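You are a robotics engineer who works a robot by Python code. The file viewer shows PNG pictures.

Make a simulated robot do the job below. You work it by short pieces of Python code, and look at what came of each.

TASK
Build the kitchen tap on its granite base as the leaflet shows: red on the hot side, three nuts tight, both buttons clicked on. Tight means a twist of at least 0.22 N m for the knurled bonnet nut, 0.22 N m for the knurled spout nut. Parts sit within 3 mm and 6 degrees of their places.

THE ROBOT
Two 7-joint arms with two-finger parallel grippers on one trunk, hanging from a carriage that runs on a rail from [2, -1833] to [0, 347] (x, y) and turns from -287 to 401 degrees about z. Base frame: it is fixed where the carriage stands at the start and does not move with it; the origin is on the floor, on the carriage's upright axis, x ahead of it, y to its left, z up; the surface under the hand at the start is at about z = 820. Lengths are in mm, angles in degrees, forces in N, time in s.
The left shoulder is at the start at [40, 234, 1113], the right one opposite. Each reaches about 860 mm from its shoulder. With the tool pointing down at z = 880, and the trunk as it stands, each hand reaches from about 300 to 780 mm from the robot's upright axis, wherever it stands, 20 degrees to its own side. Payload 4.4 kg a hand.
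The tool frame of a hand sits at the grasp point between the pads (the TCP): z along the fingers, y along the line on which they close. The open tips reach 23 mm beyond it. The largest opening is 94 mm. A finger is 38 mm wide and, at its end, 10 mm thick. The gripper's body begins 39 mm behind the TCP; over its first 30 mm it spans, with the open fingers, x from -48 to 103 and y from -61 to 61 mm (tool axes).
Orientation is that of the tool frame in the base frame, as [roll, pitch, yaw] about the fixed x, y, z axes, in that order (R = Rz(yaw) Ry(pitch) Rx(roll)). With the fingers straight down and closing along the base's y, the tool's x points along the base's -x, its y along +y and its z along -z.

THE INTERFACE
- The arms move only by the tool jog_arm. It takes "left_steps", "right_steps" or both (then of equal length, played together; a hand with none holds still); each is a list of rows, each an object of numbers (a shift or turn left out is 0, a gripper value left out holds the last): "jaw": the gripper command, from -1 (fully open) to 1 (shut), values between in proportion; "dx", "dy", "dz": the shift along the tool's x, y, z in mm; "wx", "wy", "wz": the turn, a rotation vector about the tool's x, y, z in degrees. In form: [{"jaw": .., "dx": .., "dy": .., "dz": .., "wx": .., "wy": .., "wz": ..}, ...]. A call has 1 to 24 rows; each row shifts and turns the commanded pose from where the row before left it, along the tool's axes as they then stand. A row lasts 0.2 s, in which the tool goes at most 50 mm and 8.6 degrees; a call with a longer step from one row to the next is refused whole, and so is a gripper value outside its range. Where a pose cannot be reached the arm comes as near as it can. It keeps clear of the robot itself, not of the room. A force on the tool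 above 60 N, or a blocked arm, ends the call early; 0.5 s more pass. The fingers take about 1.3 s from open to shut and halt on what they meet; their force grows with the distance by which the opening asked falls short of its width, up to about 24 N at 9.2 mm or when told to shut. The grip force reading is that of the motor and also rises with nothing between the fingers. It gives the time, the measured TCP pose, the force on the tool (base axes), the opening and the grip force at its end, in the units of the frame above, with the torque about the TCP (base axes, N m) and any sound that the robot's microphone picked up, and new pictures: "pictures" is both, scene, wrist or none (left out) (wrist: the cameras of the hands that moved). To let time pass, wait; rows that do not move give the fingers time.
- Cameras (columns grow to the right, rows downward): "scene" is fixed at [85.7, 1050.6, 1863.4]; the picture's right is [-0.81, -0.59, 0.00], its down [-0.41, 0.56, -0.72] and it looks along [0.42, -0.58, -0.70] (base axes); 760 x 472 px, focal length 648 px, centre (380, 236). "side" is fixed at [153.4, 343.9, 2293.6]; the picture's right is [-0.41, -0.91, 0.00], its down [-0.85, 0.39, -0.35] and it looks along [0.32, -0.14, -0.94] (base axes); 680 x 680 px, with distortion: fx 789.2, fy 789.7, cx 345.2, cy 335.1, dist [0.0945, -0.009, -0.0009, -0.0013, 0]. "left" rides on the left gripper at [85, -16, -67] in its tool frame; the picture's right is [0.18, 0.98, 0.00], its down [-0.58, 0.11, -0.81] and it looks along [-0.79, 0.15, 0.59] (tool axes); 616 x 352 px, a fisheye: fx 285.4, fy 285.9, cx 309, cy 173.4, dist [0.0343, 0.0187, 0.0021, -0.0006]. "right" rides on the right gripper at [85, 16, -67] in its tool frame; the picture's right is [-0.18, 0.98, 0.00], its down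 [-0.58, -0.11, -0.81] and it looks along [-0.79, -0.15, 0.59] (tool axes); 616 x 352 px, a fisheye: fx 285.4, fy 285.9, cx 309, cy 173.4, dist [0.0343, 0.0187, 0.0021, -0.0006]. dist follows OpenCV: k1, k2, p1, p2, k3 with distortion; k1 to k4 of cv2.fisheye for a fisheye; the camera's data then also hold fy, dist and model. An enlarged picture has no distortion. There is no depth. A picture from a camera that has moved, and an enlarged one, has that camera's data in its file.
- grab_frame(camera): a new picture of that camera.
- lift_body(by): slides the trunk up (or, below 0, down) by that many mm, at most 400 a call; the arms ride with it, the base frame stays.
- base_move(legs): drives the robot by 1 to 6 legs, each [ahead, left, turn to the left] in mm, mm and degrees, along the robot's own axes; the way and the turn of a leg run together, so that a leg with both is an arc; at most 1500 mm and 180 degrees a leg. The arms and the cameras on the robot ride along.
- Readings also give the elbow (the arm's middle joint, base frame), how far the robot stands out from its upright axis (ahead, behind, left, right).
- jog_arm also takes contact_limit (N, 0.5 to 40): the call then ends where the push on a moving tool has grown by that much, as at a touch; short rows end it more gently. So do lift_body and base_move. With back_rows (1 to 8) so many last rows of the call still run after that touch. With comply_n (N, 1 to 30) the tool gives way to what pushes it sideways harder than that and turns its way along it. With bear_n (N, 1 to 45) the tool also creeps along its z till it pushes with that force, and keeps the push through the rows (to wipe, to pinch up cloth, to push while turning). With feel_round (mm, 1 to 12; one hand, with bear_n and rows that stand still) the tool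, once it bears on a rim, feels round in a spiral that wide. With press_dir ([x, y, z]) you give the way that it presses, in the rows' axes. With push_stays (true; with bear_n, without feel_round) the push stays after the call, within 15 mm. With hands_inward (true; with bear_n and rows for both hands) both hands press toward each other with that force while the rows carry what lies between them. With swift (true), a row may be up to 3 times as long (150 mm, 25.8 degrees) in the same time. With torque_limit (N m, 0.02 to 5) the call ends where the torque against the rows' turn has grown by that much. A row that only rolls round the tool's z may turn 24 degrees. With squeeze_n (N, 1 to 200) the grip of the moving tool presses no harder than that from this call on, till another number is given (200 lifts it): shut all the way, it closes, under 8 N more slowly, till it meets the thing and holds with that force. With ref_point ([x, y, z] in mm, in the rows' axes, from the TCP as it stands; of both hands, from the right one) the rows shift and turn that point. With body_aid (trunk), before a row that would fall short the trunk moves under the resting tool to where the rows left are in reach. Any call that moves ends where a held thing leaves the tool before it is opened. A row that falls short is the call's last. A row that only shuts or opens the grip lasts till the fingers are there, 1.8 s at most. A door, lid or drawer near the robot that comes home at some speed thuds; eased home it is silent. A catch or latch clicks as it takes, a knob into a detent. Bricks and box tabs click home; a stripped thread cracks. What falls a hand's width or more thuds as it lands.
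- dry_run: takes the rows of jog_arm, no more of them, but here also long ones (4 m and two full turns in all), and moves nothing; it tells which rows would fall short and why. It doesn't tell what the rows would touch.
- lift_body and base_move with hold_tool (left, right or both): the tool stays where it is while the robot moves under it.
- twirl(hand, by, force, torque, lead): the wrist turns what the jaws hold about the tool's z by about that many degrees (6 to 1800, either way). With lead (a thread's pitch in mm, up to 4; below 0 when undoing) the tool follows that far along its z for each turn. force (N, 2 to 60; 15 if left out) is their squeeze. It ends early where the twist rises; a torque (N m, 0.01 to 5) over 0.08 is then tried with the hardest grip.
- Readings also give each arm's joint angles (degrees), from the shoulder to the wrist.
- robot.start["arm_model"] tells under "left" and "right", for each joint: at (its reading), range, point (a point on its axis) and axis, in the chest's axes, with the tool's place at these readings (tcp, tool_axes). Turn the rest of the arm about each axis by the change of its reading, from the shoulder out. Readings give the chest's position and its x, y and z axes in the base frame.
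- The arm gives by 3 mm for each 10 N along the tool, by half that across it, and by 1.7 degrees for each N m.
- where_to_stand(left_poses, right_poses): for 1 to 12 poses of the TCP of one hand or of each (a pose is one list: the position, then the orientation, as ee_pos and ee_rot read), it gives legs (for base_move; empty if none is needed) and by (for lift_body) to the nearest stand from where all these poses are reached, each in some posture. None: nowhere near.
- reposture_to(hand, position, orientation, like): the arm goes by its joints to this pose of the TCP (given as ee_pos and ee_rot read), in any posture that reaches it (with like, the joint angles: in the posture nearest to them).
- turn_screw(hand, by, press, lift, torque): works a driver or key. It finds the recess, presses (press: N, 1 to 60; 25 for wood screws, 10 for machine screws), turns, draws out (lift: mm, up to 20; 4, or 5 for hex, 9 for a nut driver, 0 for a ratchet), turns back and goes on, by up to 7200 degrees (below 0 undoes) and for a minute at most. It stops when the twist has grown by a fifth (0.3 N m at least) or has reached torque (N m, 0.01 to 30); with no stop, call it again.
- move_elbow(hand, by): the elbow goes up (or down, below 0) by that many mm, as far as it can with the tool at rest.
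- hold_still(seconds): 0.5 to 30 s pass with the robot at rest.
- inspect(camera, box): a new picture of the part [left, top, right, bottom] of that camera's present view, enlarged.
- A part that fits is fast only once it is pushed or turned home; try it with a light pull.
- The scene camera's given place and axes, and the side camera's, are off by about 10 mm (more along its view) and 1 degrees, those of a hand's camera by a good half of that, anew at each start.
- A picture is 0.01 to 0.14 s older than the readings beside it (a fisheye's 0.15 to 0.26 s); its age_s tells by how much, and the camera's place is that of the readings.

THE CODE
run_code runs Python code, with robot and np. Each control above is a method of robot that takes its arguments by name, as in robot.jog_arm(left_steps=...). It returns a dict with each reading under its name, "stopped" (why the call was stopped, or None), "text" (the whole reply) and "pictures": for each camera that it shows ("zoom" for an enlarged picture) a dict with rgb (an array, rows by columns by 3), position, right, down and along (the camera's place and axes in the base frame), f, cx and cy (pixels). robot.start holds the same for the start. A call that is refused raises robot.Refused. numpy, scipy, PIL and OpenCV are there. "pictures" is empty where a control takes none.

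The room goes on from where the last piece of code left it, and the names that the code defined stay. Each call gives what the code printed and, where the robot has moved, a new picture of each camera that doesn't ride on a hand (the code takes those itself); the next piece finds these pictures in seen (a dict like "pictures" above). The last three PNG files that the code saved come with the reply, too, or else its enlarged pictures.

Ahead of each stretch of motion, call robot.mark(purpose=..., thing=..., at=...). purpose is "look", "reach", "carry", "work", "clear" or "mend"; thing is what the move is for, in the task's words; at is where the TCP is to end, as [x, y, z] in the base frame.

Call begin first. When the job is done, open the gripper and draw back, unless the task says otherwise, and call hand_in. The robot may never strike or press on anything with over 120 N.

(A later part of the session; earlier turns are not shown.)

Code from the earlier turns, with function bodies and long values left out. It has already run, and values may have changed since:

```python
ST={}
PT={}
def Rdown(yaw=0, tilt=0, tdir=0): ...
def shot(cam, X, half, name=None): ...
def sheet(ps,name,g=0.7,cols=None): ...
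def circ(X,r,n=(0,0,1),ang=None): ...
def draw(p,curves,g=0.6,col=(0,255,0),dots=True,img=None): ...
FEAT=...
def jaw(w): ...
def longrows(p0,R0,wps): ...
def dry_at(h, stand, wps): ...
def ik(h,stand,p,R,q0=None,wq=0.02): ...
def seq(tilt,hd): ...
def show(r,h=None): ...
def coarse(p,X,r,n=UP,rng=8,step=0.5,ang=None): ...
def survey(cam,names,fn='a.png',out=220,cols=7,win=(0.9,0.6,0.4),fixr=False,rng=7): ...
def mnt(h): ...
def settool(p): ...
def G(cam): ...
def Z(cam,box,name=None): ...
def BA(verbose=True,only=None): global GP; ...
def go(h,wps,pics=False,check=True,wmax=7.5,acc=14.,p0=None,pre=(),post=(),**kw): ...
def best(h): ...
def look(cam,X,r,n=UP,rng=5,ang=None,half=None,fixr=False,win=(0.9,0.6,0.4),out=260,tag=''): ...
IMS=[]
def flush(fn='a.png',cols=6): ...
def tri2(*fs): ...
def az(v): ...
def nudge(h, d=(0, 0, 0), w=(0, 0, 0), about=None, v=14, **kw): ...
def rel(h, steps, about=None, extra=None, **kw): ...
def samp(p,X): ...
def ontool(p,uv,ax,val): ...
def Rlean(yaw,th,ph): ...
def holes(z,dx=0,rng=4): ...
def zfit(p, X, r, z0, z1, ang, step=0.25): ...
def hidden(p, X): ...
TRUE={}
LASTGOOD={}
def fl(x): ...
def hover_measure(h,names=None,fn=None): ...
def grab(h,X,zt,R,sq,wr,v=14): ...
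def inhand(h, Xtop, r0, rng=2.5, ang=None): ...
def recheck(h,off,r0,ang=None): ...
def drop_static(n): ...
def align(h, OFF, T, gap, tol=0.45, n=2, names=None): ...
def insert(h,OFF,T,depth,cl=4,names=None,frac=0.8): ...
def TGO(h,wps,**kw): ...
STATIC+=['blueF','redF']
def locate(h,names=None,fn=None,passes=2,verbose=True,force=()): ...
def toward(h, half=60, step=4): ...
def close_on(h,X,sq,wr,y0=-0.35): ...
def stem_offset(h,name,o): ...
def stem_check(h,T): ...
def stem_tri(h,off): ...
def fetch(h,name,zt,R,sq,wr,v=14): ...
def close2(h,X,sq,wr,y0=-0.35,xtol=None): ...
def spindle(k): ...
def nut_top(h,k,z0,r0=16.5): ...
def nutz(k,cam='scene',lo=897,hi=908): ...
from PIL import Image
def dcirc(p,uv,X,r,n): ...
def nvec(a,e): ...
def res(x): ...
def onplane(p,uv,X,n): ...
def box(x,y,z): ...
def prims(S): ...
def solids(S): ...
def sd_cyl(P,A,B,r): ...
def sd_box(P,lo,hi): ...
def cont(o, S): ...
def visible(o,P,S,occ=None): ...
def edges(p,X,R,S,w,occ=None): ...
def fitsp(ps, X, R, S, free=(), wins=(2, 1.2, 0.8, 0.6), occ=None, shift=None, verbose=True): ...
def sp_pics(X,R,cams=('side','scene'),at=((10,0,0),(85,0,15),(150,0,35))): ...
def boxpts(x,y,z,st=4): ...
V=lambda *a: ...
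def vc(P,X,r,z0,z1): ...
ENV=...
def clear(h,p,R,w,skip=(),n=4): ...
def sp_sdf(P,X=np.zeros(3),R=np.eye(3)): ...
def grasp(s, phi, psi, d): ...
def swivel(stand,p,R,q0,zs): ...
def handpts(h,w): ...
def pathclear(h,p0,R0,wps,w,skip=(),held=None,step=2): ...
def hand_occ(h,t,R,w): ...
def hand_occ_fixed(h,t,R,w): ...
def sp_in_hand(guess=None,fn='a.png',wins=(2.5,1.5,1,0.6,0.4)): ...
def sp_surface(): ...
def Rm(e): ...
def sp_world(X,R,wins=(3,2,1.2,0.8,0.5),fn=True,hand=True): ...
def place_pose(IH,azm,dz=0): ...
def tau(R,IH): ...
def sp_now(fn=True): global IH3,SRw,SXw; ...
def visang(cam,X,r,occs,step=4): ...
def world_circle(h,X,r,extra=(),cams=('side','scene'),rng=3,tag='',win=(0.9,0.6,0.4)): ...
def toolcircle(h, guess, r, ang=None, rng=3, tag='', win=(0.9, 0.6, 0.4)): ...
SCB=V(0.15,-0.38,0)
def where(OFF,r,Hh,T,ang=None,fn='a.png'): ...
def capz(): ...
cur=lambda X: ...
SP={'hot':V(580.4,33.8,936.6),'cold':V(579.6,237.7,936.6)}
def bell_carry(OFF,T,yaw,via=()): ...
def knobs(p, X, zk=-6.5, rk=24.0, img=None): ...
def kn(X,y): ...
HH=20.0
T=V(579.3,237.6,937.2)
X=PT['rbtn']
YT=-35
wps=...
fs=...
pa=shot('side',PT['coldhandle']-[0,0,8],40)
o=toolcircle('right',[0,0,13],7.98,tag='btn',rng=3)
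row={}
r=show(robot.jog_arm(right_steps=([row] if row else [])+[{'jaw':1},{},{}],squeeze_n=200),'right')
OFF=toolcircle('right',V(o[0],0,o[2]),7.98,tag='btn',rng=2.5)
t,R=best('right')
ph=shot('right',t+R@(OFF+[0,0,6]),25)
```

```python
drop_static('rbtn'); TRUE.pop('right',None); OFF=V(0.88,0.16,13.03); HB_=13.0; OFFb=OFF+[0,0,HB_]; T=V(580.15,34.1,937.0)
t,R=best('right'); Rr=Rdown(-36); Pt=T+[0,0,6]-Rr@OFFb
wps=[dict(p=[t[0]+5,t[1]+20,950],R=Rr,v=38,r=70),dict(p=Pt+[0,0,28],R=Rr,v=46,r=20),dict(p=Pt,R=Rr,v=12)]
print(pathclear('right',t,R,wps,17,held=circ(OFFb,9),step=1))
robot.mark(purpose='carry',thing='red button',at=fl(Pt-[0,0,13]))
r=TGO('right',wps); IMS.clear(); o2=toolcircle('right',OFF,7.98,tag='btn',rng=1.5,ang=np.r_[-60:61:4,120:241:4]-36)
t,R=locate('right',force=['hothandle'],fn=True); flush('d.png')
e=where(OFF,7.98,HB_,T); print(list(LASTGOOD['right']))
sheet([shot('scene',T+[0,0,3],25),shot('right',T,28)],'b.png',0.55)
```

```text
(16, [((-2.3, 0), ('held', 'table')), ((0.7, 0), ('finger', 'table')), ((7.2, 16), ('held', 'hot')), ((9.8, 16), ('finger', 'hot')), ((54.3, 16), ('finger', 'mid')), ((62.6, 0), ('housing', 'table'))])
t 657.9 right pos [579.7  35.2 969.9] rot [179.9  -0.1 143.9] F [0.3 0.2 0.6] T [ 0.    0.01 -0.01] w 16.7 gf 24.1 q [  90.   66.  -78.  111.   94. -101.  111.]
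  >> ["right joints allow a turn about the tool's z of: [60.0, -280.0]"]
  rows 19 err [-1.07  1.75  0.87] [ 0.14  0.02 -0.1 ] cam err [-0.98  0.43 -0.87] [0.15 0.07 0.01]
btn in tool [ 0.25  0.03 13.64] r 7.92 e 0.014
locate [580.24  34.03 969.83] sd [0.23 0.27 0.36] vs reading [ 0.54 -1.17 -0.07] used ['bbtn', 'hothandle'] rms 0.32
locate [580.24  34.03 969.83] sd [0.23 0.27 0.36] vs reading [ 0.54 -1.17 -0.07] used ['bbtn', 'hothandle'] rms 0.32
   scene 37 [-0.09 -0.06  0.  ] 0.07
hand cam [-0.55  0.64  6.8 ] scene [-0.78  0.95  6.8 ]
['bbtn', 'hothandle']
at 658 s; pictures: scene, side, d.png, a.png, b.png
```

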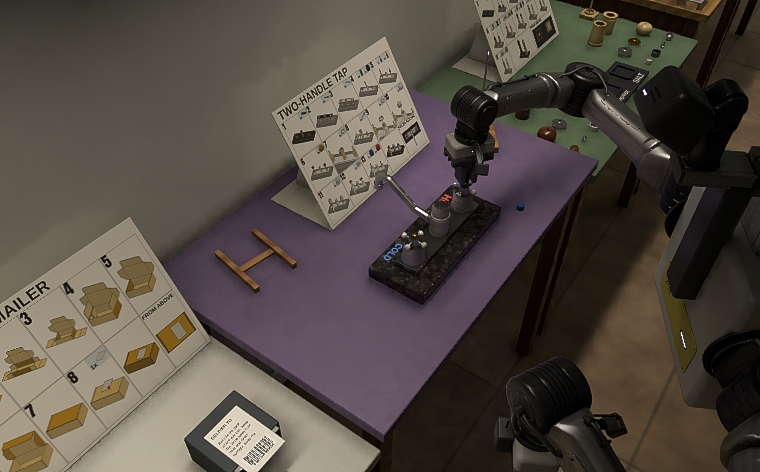

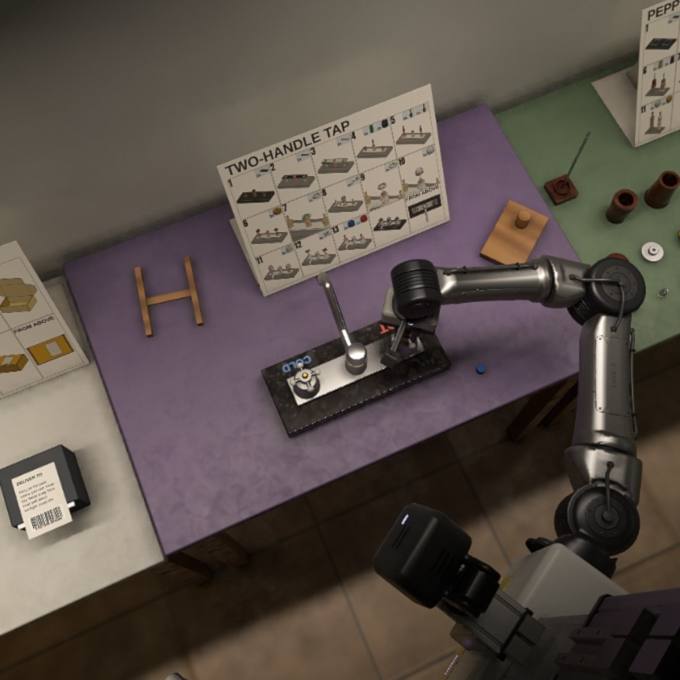

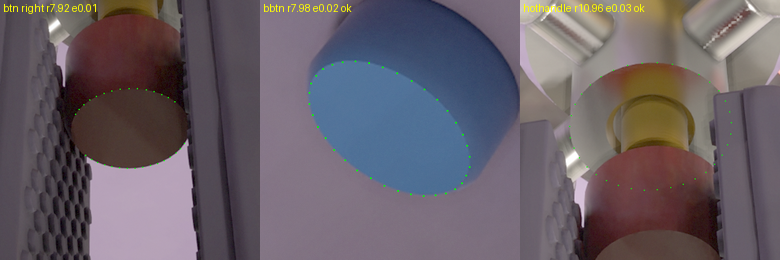

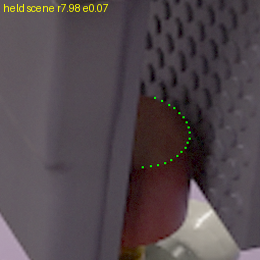

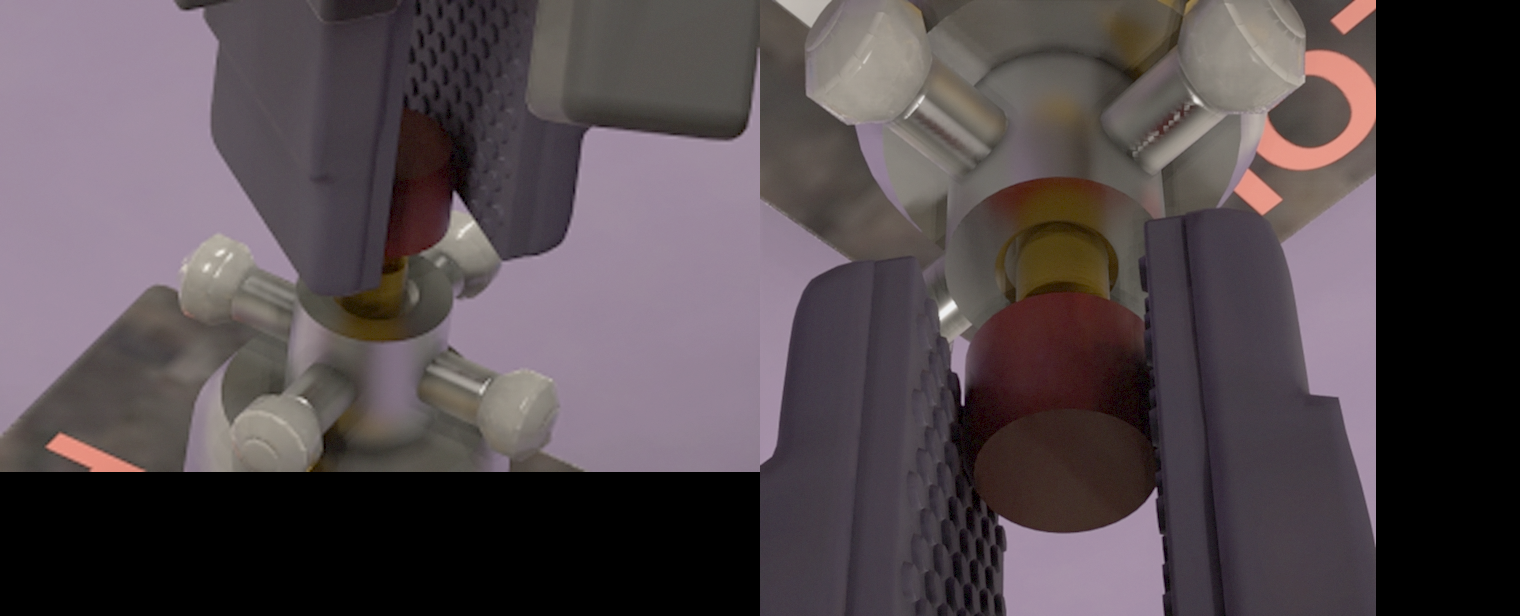

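```python
r=rel('right',[(0.45,-0.5,-2.5),(0,0,-2.3),{},{},{}])
def where2(OFF,r,Hh,T,feat,fn='a.png'):
    IMS.clear(); t,R=locate('right',force=[feat]); e1=t+R@(OFF+[0,0,Hh])-T
    Y=world_circle('right',t+R@OFF,r,cams=('scene',),tag='held',rng=1.5); e2=None if Y is None else Y-SCB+R[:,2]*Hh-T
    print('hand cam',e1,'scene',e2)
    if fn and IMS: flush(fn)
    return e1 if e2 is None else (e1+e2)/2
e=where2(OFF,7.98,HB_,T,'hothandle')
```

```text
t 659.0 right pos [580.3  34.1 963.8] rot [179.9  -0.1 143.9] F [-0.6  0.1  0.2] T [-0.01  0.01 -0.02] w 16.7 gf 24.0 q [  89.   66.  -78.  111.   94. -100.  111.]
  >> ["right joints allow a turn about the tool's z of: [60.0, -280.0]"]
  err [ 0.41 -0.37  0.08] [-0.02 -0.01 -0.05]
locate [580.5   33.45 964.7 ] sd [0.22 0.26 0.33] vs reading [ 0.2  -0.65  0.9 ] used ['bbtn', 'hothandle'] rms 0.42
   scene 37 [-0.02 -0.26  0.  ] 0.067
hand cam [-0.28  0.05  1.67] scene [-0.45  0.17  1.67]
at 659 s; pictures: scene, side, a.png
```

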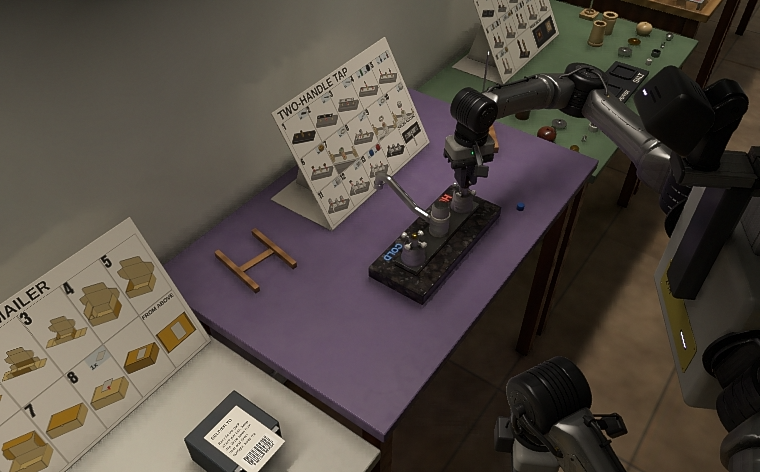

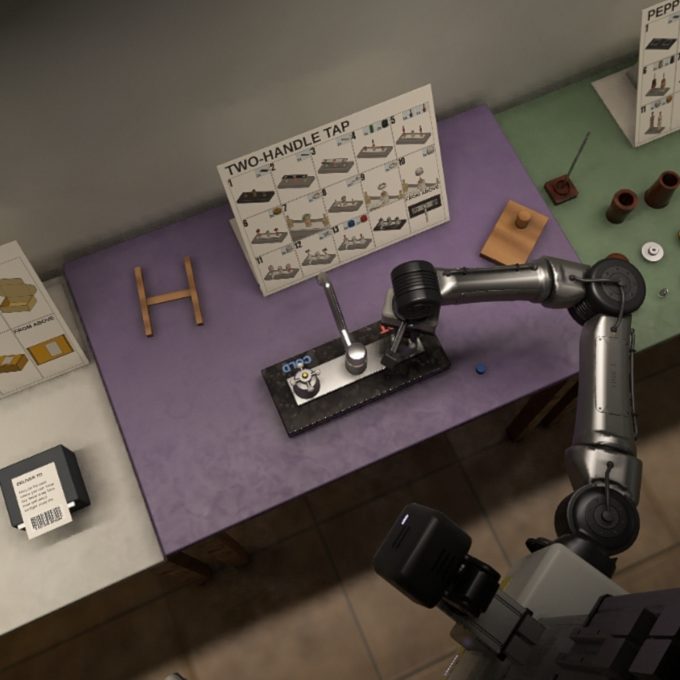

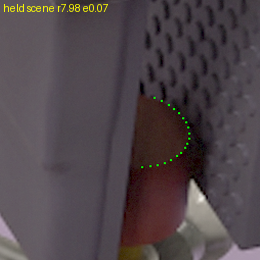

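```python
robot.mark(purpose='work',thing='red button',at=fl(TRUE['right'][0]-[0,0,9.5]))
r=rel('right',[(0.2,0,-1.5),(0,0,-2),(0,0,-2),(0,0,-2),(0,0,-1.5),(0,0,-1.2),{},{}],contact_limit=6); print(r['text'][-400:])
e=where2(OFF,7.98,HB_,T,'hothandle'); IMS.clear(); o2=toolcircle('right',OFF,7.98,tag='btn',rng=1.5)
sheet([shot('scene',T+[0,0,-2],25),shot('right',T-[0,0,2],28)],'b.png',0.55)
```

```text
t 660.9 right pos [581.6  33.8 955.1] rot [179.8  -0.1 143.9] F [0.5 0.6 1.2] T [-0.01 -0.06  0.  ] w 16.7 gf 24.3 q [ 88.  66. -78. 112.  93. -99. 110.]
  >> ["right joints allow a turn about the tool's z of: [60.0, -280.0]", 'heard: snap']
  err [0.19 0.33 0.96] [ 0.09 -0.09  0.02]
2, -78.5, 111.6, 93.0, -99.2, 110.5]
right_elbow: [466.8, -265.8, 1060.7]
right joints allow a turn about the tool's z of: [60.0, -280.0]
trunk travel left (down, up): [-197.0, 573.0]
robot x, y, heading: [0.6, 122.5, 28.9]
stands out: [521.0, 94.0, 656.0, 639.0]
chest position: [-0.1, 121.1, 1061.4]
chest axes: [[0.8754, 0.4834, 0.0001], [-0.4834, 0.8754, 0.0001], [0.0, -0.0001, 1.0]]
heard: snap
locate [580.92  33.51 955.63] sd [0.24 0.3  0.36] vs reading [-0.68 -0.29  0.53] used ['bbtn', 'hothandle'] rms 0.87
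   scene 37 [-0.12 -0.13  0.  ] 0.159
hand cam [ 0.18  0.15 -7.4 ] scene [-0.09  0.4  -7.4 ]
btn in tool [ 0.46  0.08 13.44] r 7.94 e 0.02
at 661 s; pictures: scene, side, a.png, b.png
```

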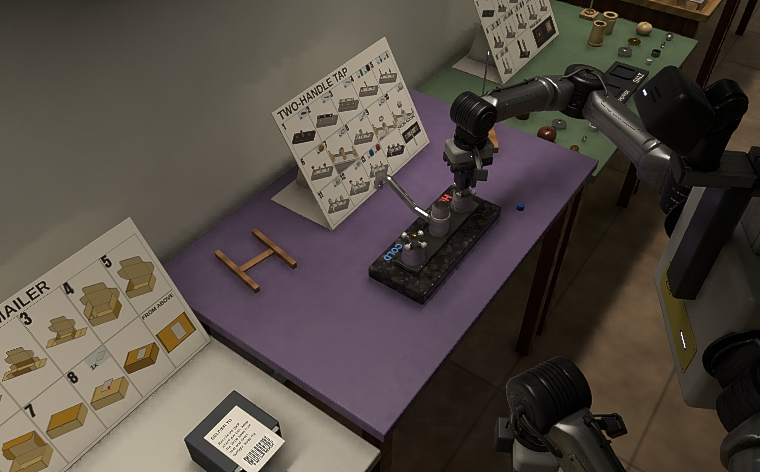

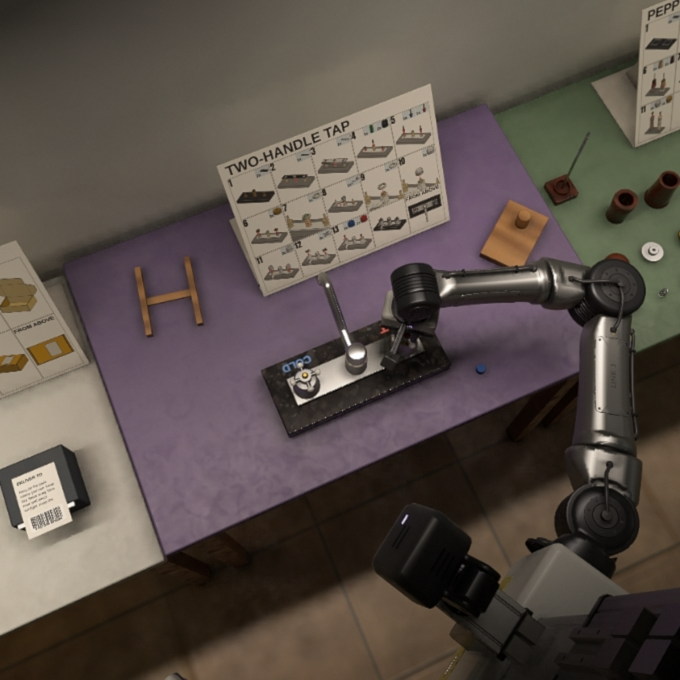

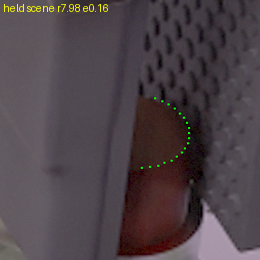

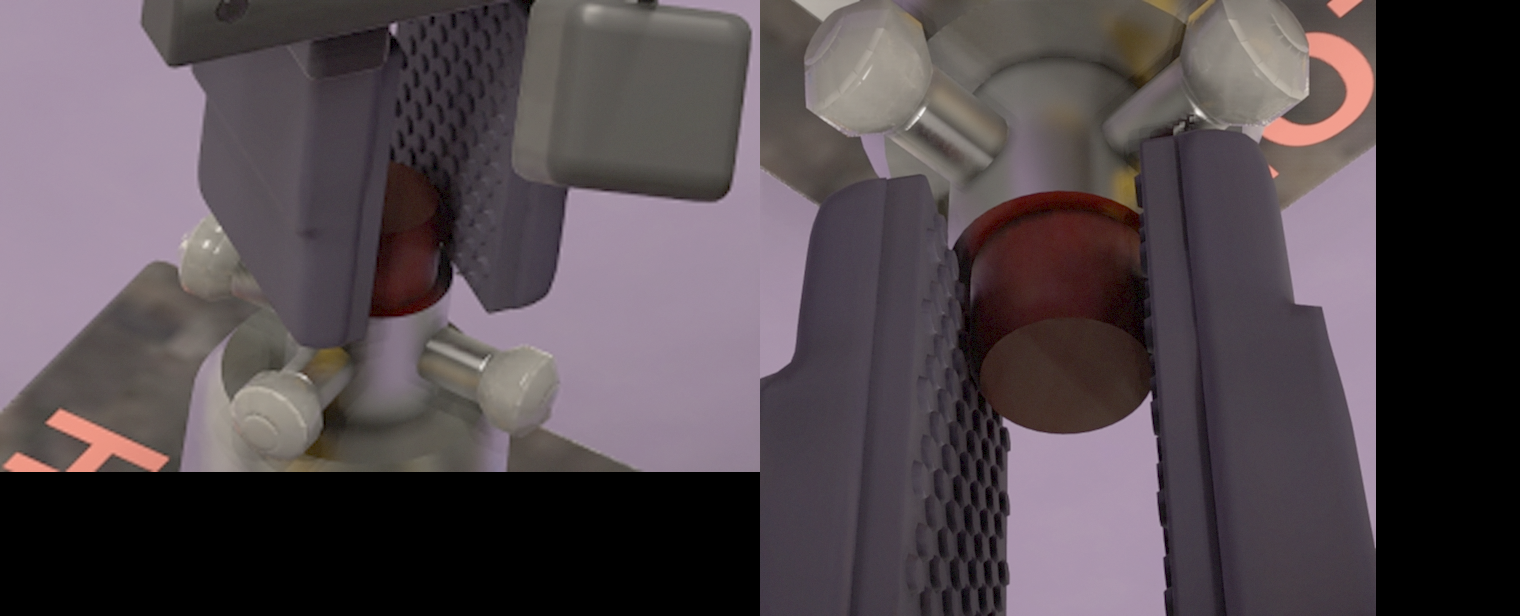

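```python
r=show(robot.jog_arm(right_steps=[dict(dz=0.7),dict(dz=0.7),{},{}],contact_limit=8),'right'); Fz=r['right_force'][2]
t1,_=locate('right',force=['hothandle'])
r=show(robot.jog_arm(right_steps=[dict(dz=-0.4)]*int(round((Fz*0.3+1.0)/0.4))+[{},{},{}]),'right')
t2,_=locate('right',force=['hothandle']); print('rose',t2-t1)
IMS.clear(); o2=toolcircle('right',OFF,7.98,tag='btn',rng=1.5)
sheet([shot('scene',T+[0,0,-2],25),shot('right',T-[0,0,2],28)],'b.png',0.55)
```

```text
t 661.9 right pos [581.6  33.9 955.1] rot [180.   -0.1 143.9] F [-2.7 -1.3  3.2] T [-0.01  0.    0.02] w 16.7 gf 23.8 q [ 88.  66. -78. 111.  93. -99. 110.]
  >> ["right joints allow a turn about the tool's z of: [60.0, -280.0]"]
locate [581.17  33.58 955.35] sd [0.29 0.54 0.53] vs reading [-0.43 -0.32  0.25] used ['bbtn'] rms 0.25
t 663.6 right pos [581.6  33.8 955.1] rot [179.9  -0.1 143.9] F [ 0.   0.3 -2.9] T [ 0.   -0.05  0.04] w 16.7 gf 23.8 q [ 88.  66. -78. 112.  93. -99. 110.]
  >> ["right joints allow a turn about the tool's z of: [60.0, -280.0]"]
locate [580.97  33.54 955.43] sd [0.23 0.29 0.35] vs reading [-0.63 -0.26  0.33] used ['bbtn', 'hothandle'] rms 0.89
rose [-0.2  -0.04  0.07]
btn in tool [ 0.54  0.08 13.38] r 7.95 e 0.02
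at 664 s; pictures: scene, side, b.png
```

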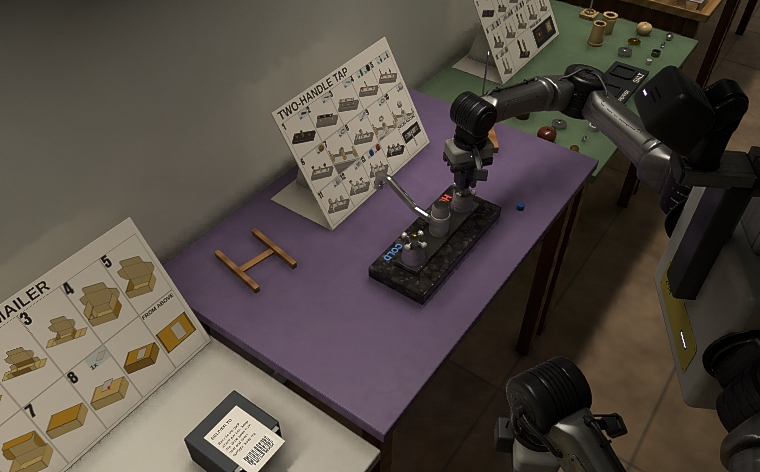

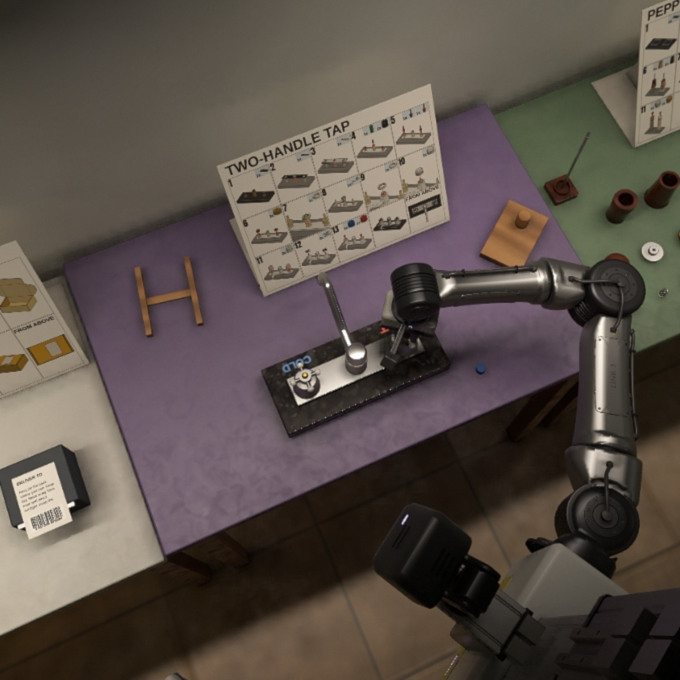

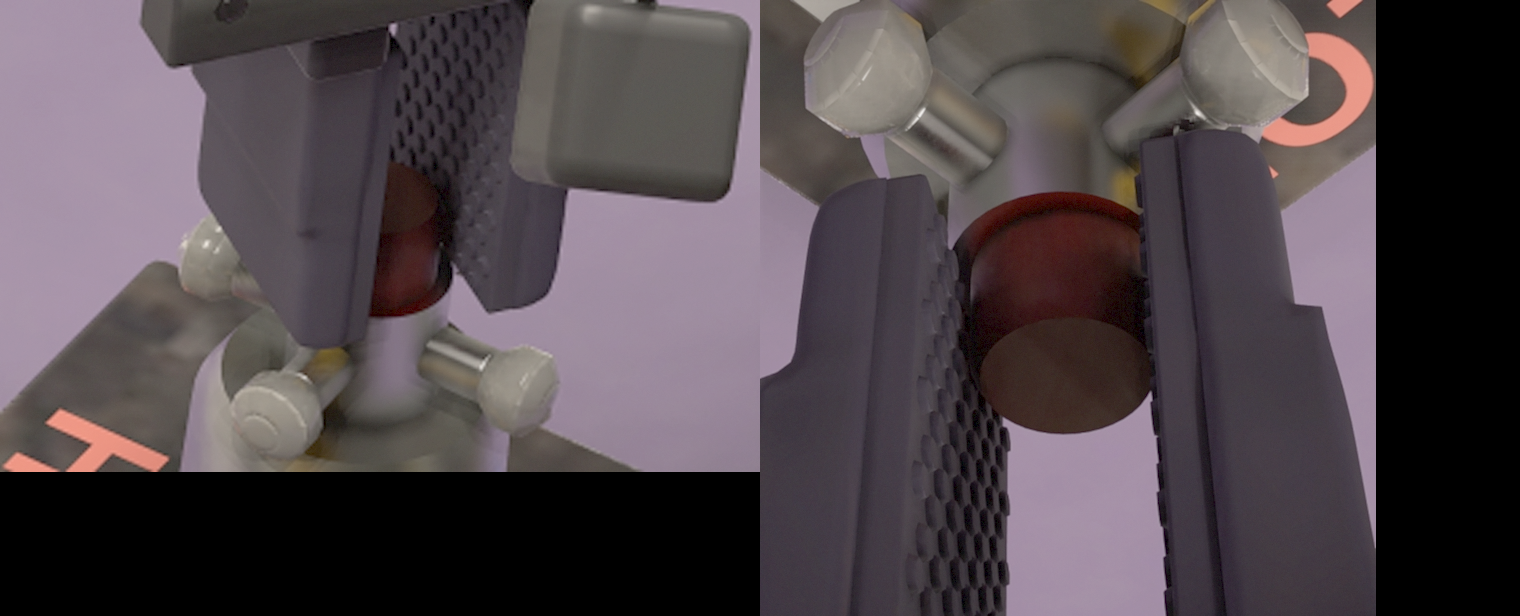

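```python
robot.mark(purpose='clear',thing='red button',at=fl([580,34,990]))
r=show(robot.jog_arm(right_steps=[{'jaw':jaw(34)},{}]),'right'); TRUE.pop('right',None); t,R=best('right')
ENV['hot']=lambda P:np.minimum(np.minimum(vc(P,PT['hot'],24,860,909),vc(P,PT['hot'],9,860,943)),vc(P,PT['hot'],29.5,912,926))
X=PT['bbtn']; YT=-36
wps=[dict(p=[t[0],t[1],995],R=R,v=24,r=18),dict(p=[X[0]+5,X[1]+6,960],R=Rdown(YT),v=42,r=50),dict(p=[X[0],X[1],872],R=Rdown(YT),v=24)]
print(pathclear('right',t,R,wps,34,step=1),clear('right',V(X[0],X[1],847),Rdown(YT),34))
robot.mark(purpose='reach',thing='blue button',at=fl([X[0],X[1],847]))
r=TGO('right',wps); print(ST['right_elbow'])
STATIC[:]=[n for n in STATIC if n!='hothandle']
IMS.clear(); t,R=best('right'); o=toolcircle('right',R.T@(X-t),7.98,tag='btn',rng=4)
fs=[look(c,V(580.2,34,942.3),7.98,rng=2,tag='red') for c in('side','scene')]; print(tri2(*fs),[f['r'] for f in fs]); flush('a.png')
PT['redtop']=tri2(*fs)[0]; FEAT['redtop']=(7.98,(0,0,1)); STATIC.append('redtop')
sheet([shot('scene',T+[0,0,-10],35),shot('side',T-[0,0,10],40)],'b.png',0.55)
```

```text
t 664.6 right pos [580.6  35.1 955.8] rot [179.9  -0.1 143.9] F [-0.1 -0.6 -0.3] T [ 0.01  0.01 -0.01] w 33.8 gf 0.0 q [ 88.  66. -78. 112.  93. -99. 110.]
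  >> ["right joints allow a turn about the tool's z of: [60.0, -280.0]"]
(11, [((6.7, 0), ('finger', 'hot')), ((27.0, 11), ('finger', 'table')), ((33.9, 10), ('finger', 'granite')), ((44.8, 0), ('finger', 'mid')), ((52.3, 0), ('finger', 'spout')), ((61.1, 11), ('housing', 'granite'))]) [(2.0, 'finger', 'table'), (30.3, 'finger', 'granite'), (37.2, 'housing', 'granite'), (64.0, 'housing', 'table')]
t 667.5 right pos [484.5 -89.9 872. ] rot [179.9  -0.1 143.9] F [-0.6 -0.4  0.5] T [-0.01  0.02 -0.01] w 33.8 gf 0.1 q [ 76.  92. -82. 133.  87. -85. 106.]
  >> ["right joints allow a turn about the tool's z of: [60.0, -270.0]"]
  rows 14 err [-0.77 -1.61  0.  ] [ 0.14  0.02 -0.1 ] cam err [ 2.41 -3.75  0.57] [ 0.16 -0.04 -0.11]
[345.1, -382.0, 1065.0]
btn in tool [ 2.52  2.24 39.35] r 7.89 e 0.012
(array([580.41,  34.04, 942.14]), array([0.05, 0.05])) [np.float64(8.11087589844501), np.float64(7.979154325852839)]
at 668 s; pictures: scene, side, a.png, b.png
```

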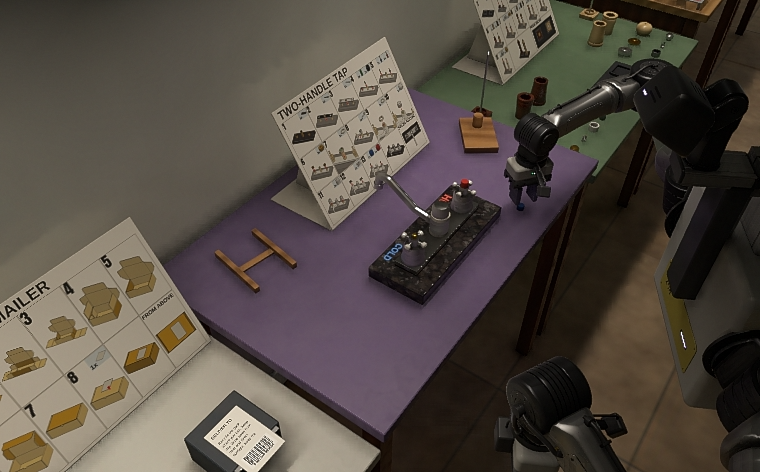

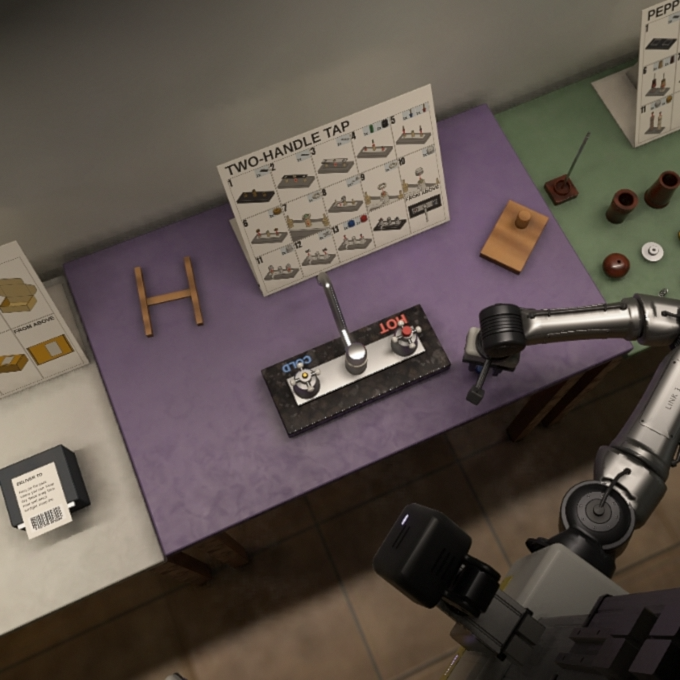

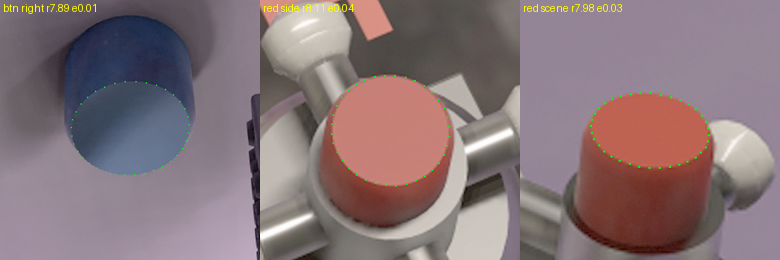

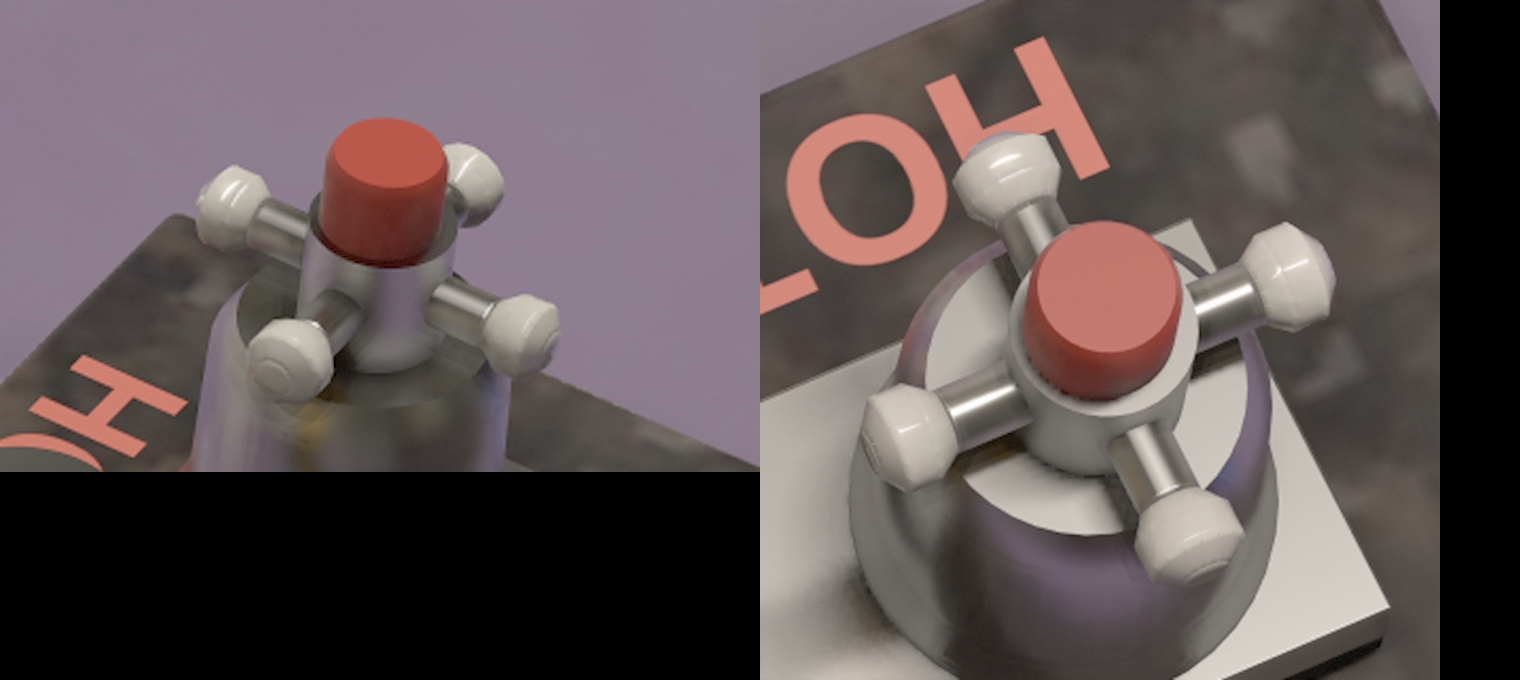

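```python
r=show(robot.jog_arm(right_steps=[dict(dx=2.0,dy=1.5,dz=5),dict(dz=7.5),dict(dz=6.5),dict(dz=4),dict(dz=2.2),{},{}],contact_limit=5),'right')
IMS.clear(); o=toolcircle('right',[0,0,13],7.98,tag='btn',rng=3)
row={}
if abs(o[1])>1.2: row['dy']=float(o[1]*0.7)
if abs(o[0])>3: row['dx']=float(o[0]*0.7)
if o[2]>14.5: row['dz']=float(o[2]-13.2)
r=show(robot.jog_arm(right_steps=([row] if row else [])+[{'jaw':1},{},{}],squeeze_n=200),'right'); assert 14<r['right_grip_width']<19.5
OFF=toolcircle('right',V(o[0],0,o[2]-row.get('dz',0)),7.98,tag='btn',rng=2.5); flush('a.png'); t,R=best('right')
ph=shot('right',t+R@(OFF+[0,0,6]),25); Image.fromarray(draw(ph,[circ(t+R@OFF,8),circ(t+R@(OFF+[0,0,13]),9)],g=.55)).save('b.png')
```

```text
t 669.2 right pos [485.  -87.3 846.8] rot [179.9  -0.1 143.9] F [-0.1 -0.5 -0.9] T [0.   0.01 0.01] w 33.8 gf 0.0 q [ 73.  91. -84. 133.  83. -82. 107.]
  >> ["right joints allow a turn about the tool's z of: [60.0, -270.0]"]
btn in tool [-0.07  0.37 13.1 ] r 7.97 e 0.012
t 670.6 right pos [485.  -87.3 846.8] rot [179.9  -0.1 143.9] F [ 0.4  0.4 -0.1] T [-0.04  0.01  0.01] w 17.1 gf 24.3 q [ 73.  91. -84. 133.  83. -82. 107.]
  >> ["right joints allow a turn about the tool's z of: [60.0, -270.0]"]
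btn in tool [-0.14  0.11 12.97] r 7.99 e 0.022
at 671 s; pictures: scene, side, a.png, b.png
```

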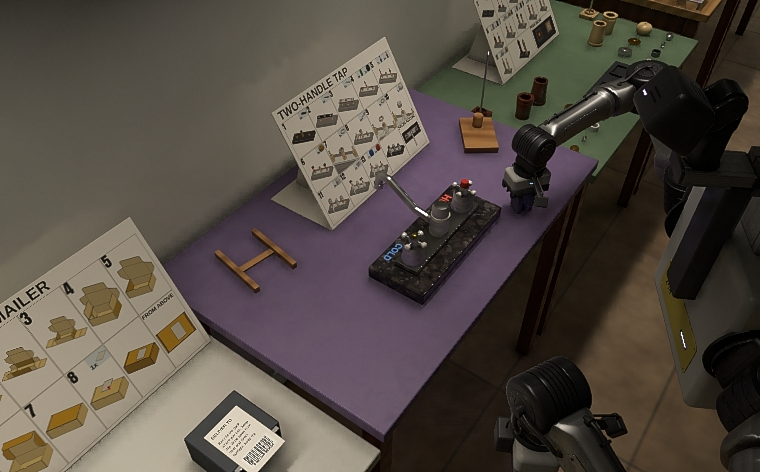

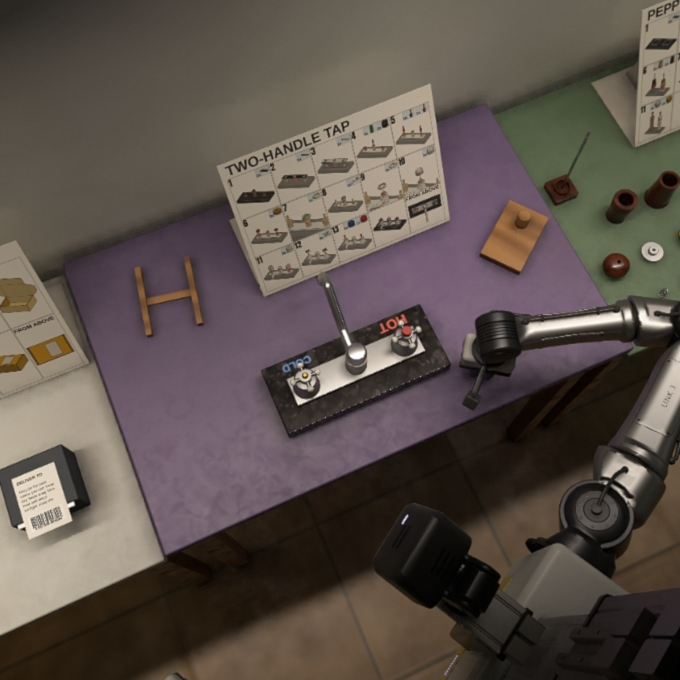

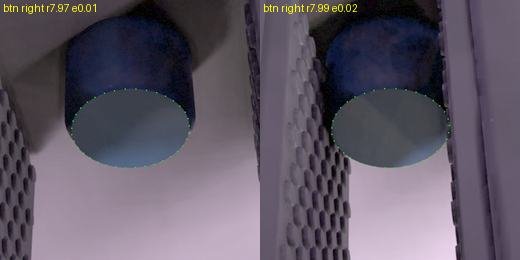

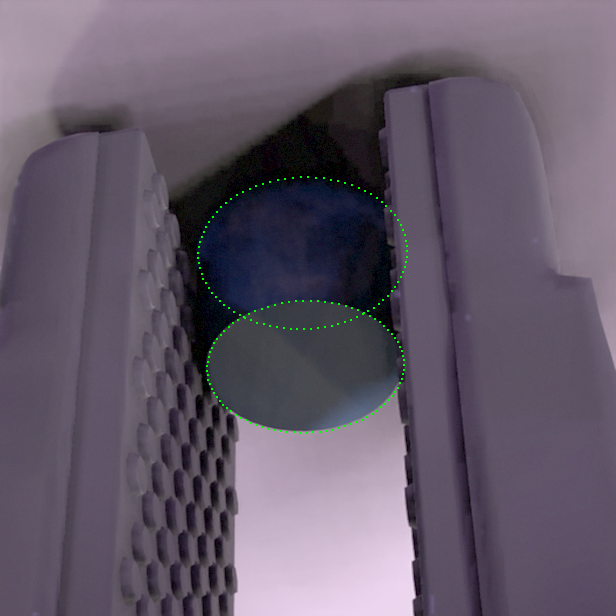

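```python
drop_static('bbtn'); STATIC.append('coldhandle'); TRUE.pop('right',None); OFF=V(-0.2,0.11,13.05); OFFb=OFF+[0,0,HB_]; T=V(579.3,237.5,937.0)
t,R=best('right'); Rr=Rdown(-36); Pt=T+[0,0,6]-Rr@OFFb
wps=[dict(p=[t[0],t[1]+15,965],R=Rr,v=38,r=60),dict(p=[520,140,1000],R=Rr,v=46,r=70),dict(p=Pt+[0,0,26],R=Rr,v=36,r=18),dict(p=Pt,R=Rr,v=12)]
print(pathclear('right',t,R,wps,17,held=circ(OFFb,9),step=1))
robot.mark(purpose='carry',thing='blue button',at=fl(Pt-[0,0,13]))
r=TGO('right',wps); IMS.clear(); o2=toolcircle('right',OFF,7.98,tag='btn',rng=1.5)
t,R=locate('right',force=['coldhandle'],fn=True); flush('d.png')
e=where2(OFF,7.98,HB_,T,'coldhandle')
sheet([shot('scene',T+[0,0,3],25),shot('right',T,28)],'b.png',0.55)
```

```text
(16, [((-1.7, 0), ('held', 'table')), ((1.3, 0), ('finger', 'table')), ((7.1, 16), ('held', 'cold')), ((9.8, 16), ('finger', 'cold')), ((32.3, 9), ('finger', 'mid')), ((35.0, 10), ('held', 'mid'))])
t 674.5 right pos [577.6 237.8 967. ] rot [180.    0.  144.4] F [0.4 0.1 0.9] T [0.   0.   0.02] w 17.1 gf 24.1 q [ 93.  36. -83.  92.  93. -99. 121.]
  >> ["right joints allow a turn about the tool's z of: [50.0, -290.0]"]
  rows 19 err [-1.47  0.27 -2.05] [ 0.  -0.   0.4] cam err [-0.67  1.94 -1.51] [-0.09  0.06  0.47]
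btn in tool [-0.23  0.07 13.03] r 7.98 e 0.023
locate [577.94 237.99 966.98] sd [0.3  0.52 0.35] vs reading [ 0.34  0.19 -0.02] used ['cap'] rms 0.55
locate [577.93 237.99 966.98] sd [0.3  0.52 0.35] vs reading [ 0.33  0.19 -0.02] used ['cap'] rms 0.56
   scene hidden 1
hand cam [-1.15  0.44  3.93] scene None
at 675 s; pictures: scene, side, d.png, b.png
```

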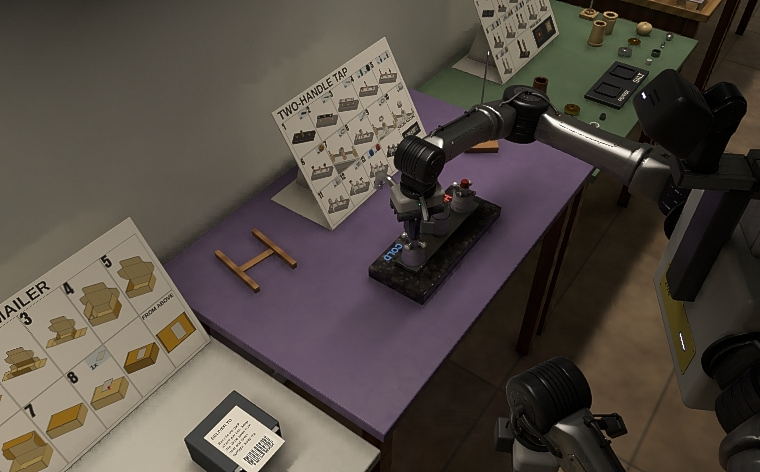

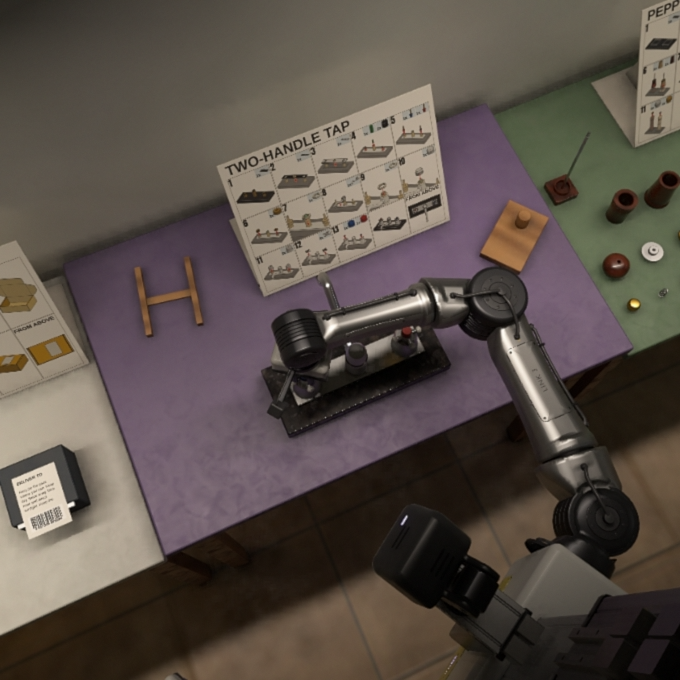

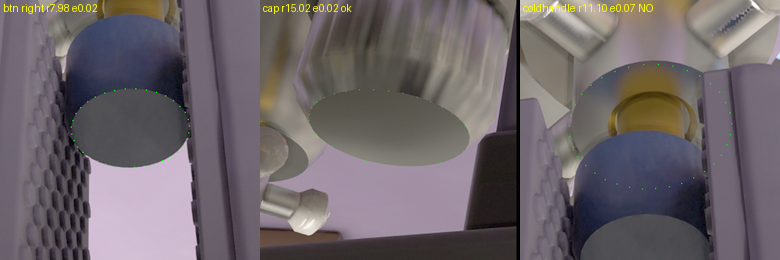

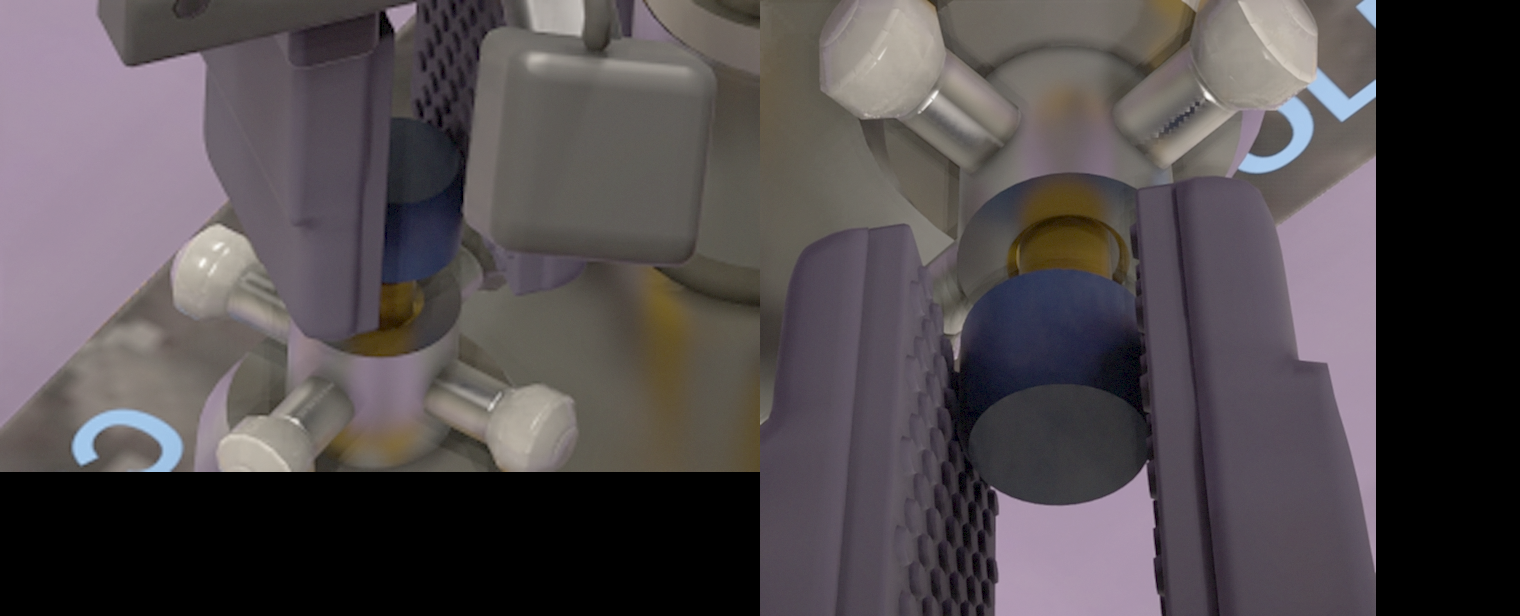

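```python
def btn_off():
    IMS.clear(); t,R=locate('right',names=['cap'],verbose=False); Hc=PT['coldhandle']
    f=look('right',Hc,11.0,rng=1.2,ang=np.arange(90,200,3),fixr=True,tag='rim',win=(0.5,0.35,0.3)); d=f['X']-Hc
    e1=t+R@OFFb-T-d
    g=look('scene',t+R@OFF-d,7.98,rng=1.5,ang=np.arange(125,295,4),fixr=True,tag='btn',win=(0.6,0.4,0.3)); e2=g['X']-SCB+R[:,2]*HB_-T
    print('rim shift',d,round(f['e'],3),'hand cam',e1,'scene',e2,round(g['e'],3)); flush('a.png'); return (e1+e2)/2
e=btn_off()
```

```text
rim shift [-0.14  0.66  0.  ] 0.01 hand cam [-1.02 -0.2   3.94] scene [-1.66 -1.15  3.94] 0.131
at 675 s; pictures: a.png
```

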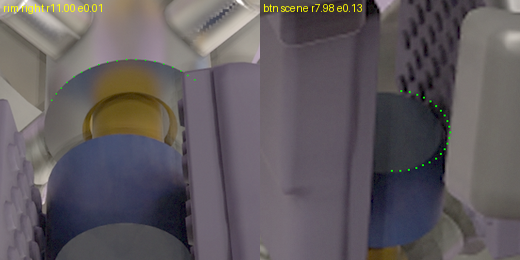

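```python
r=rel('right',[(0.8,0.2,-2.2),{},{},{}])
def btn_off():
    IMS.clear(); t,R=locate('right',names=['cap'],verbose=False); Hc=PT['coldhandle']
    f=look('right',Hc,11.0,rng=1.2,ang=np.arange(90,200,3),fixr=True,tag='rim',win=(0.5,0.35,0.3)); d=f['X']-Hc
    e1=t+R@OFFb-T-d
    g=look('scene',t+R@OFF-d,7.98,rng=0,ang=np.r_[120:190:3,255:298:3],fixr=True,tag='btn',win=(0.6,0.4,0.3)); e2=g['X']-SCB+R[:,2]*HB_-T
    print('rim shift',d,round(f['e'],3),'hand cam',e1,'scene',e2,round(g['e'],3)); flush('a.png'); return (e1+e2)/2
e=btn_off()
```

```text
t 675.4 right pos [577.4 239.1 964.6] rot [180.    0.  144.4] F [-0.1  0.5 -1.1] T [-0.01 -0.03  0.02] w 17.1 gf 23.9 q [ 93.  36. -83.  92.  93. -99. 121.]
  >> ["right joints allow a turn about the tool's z of: [50.0, -290.0]"]
  err [-1.09 -0.44 -0.35] [ 0.05 -0.    0.  ]
rim shift [-0.2   0.48  0.  ] 0.01 hand cam [-0.73 -0.38  2.64] scene [-0.84 -0.15  2.64] 0.064
at 675 s; pictures: scene, side, a.png
```

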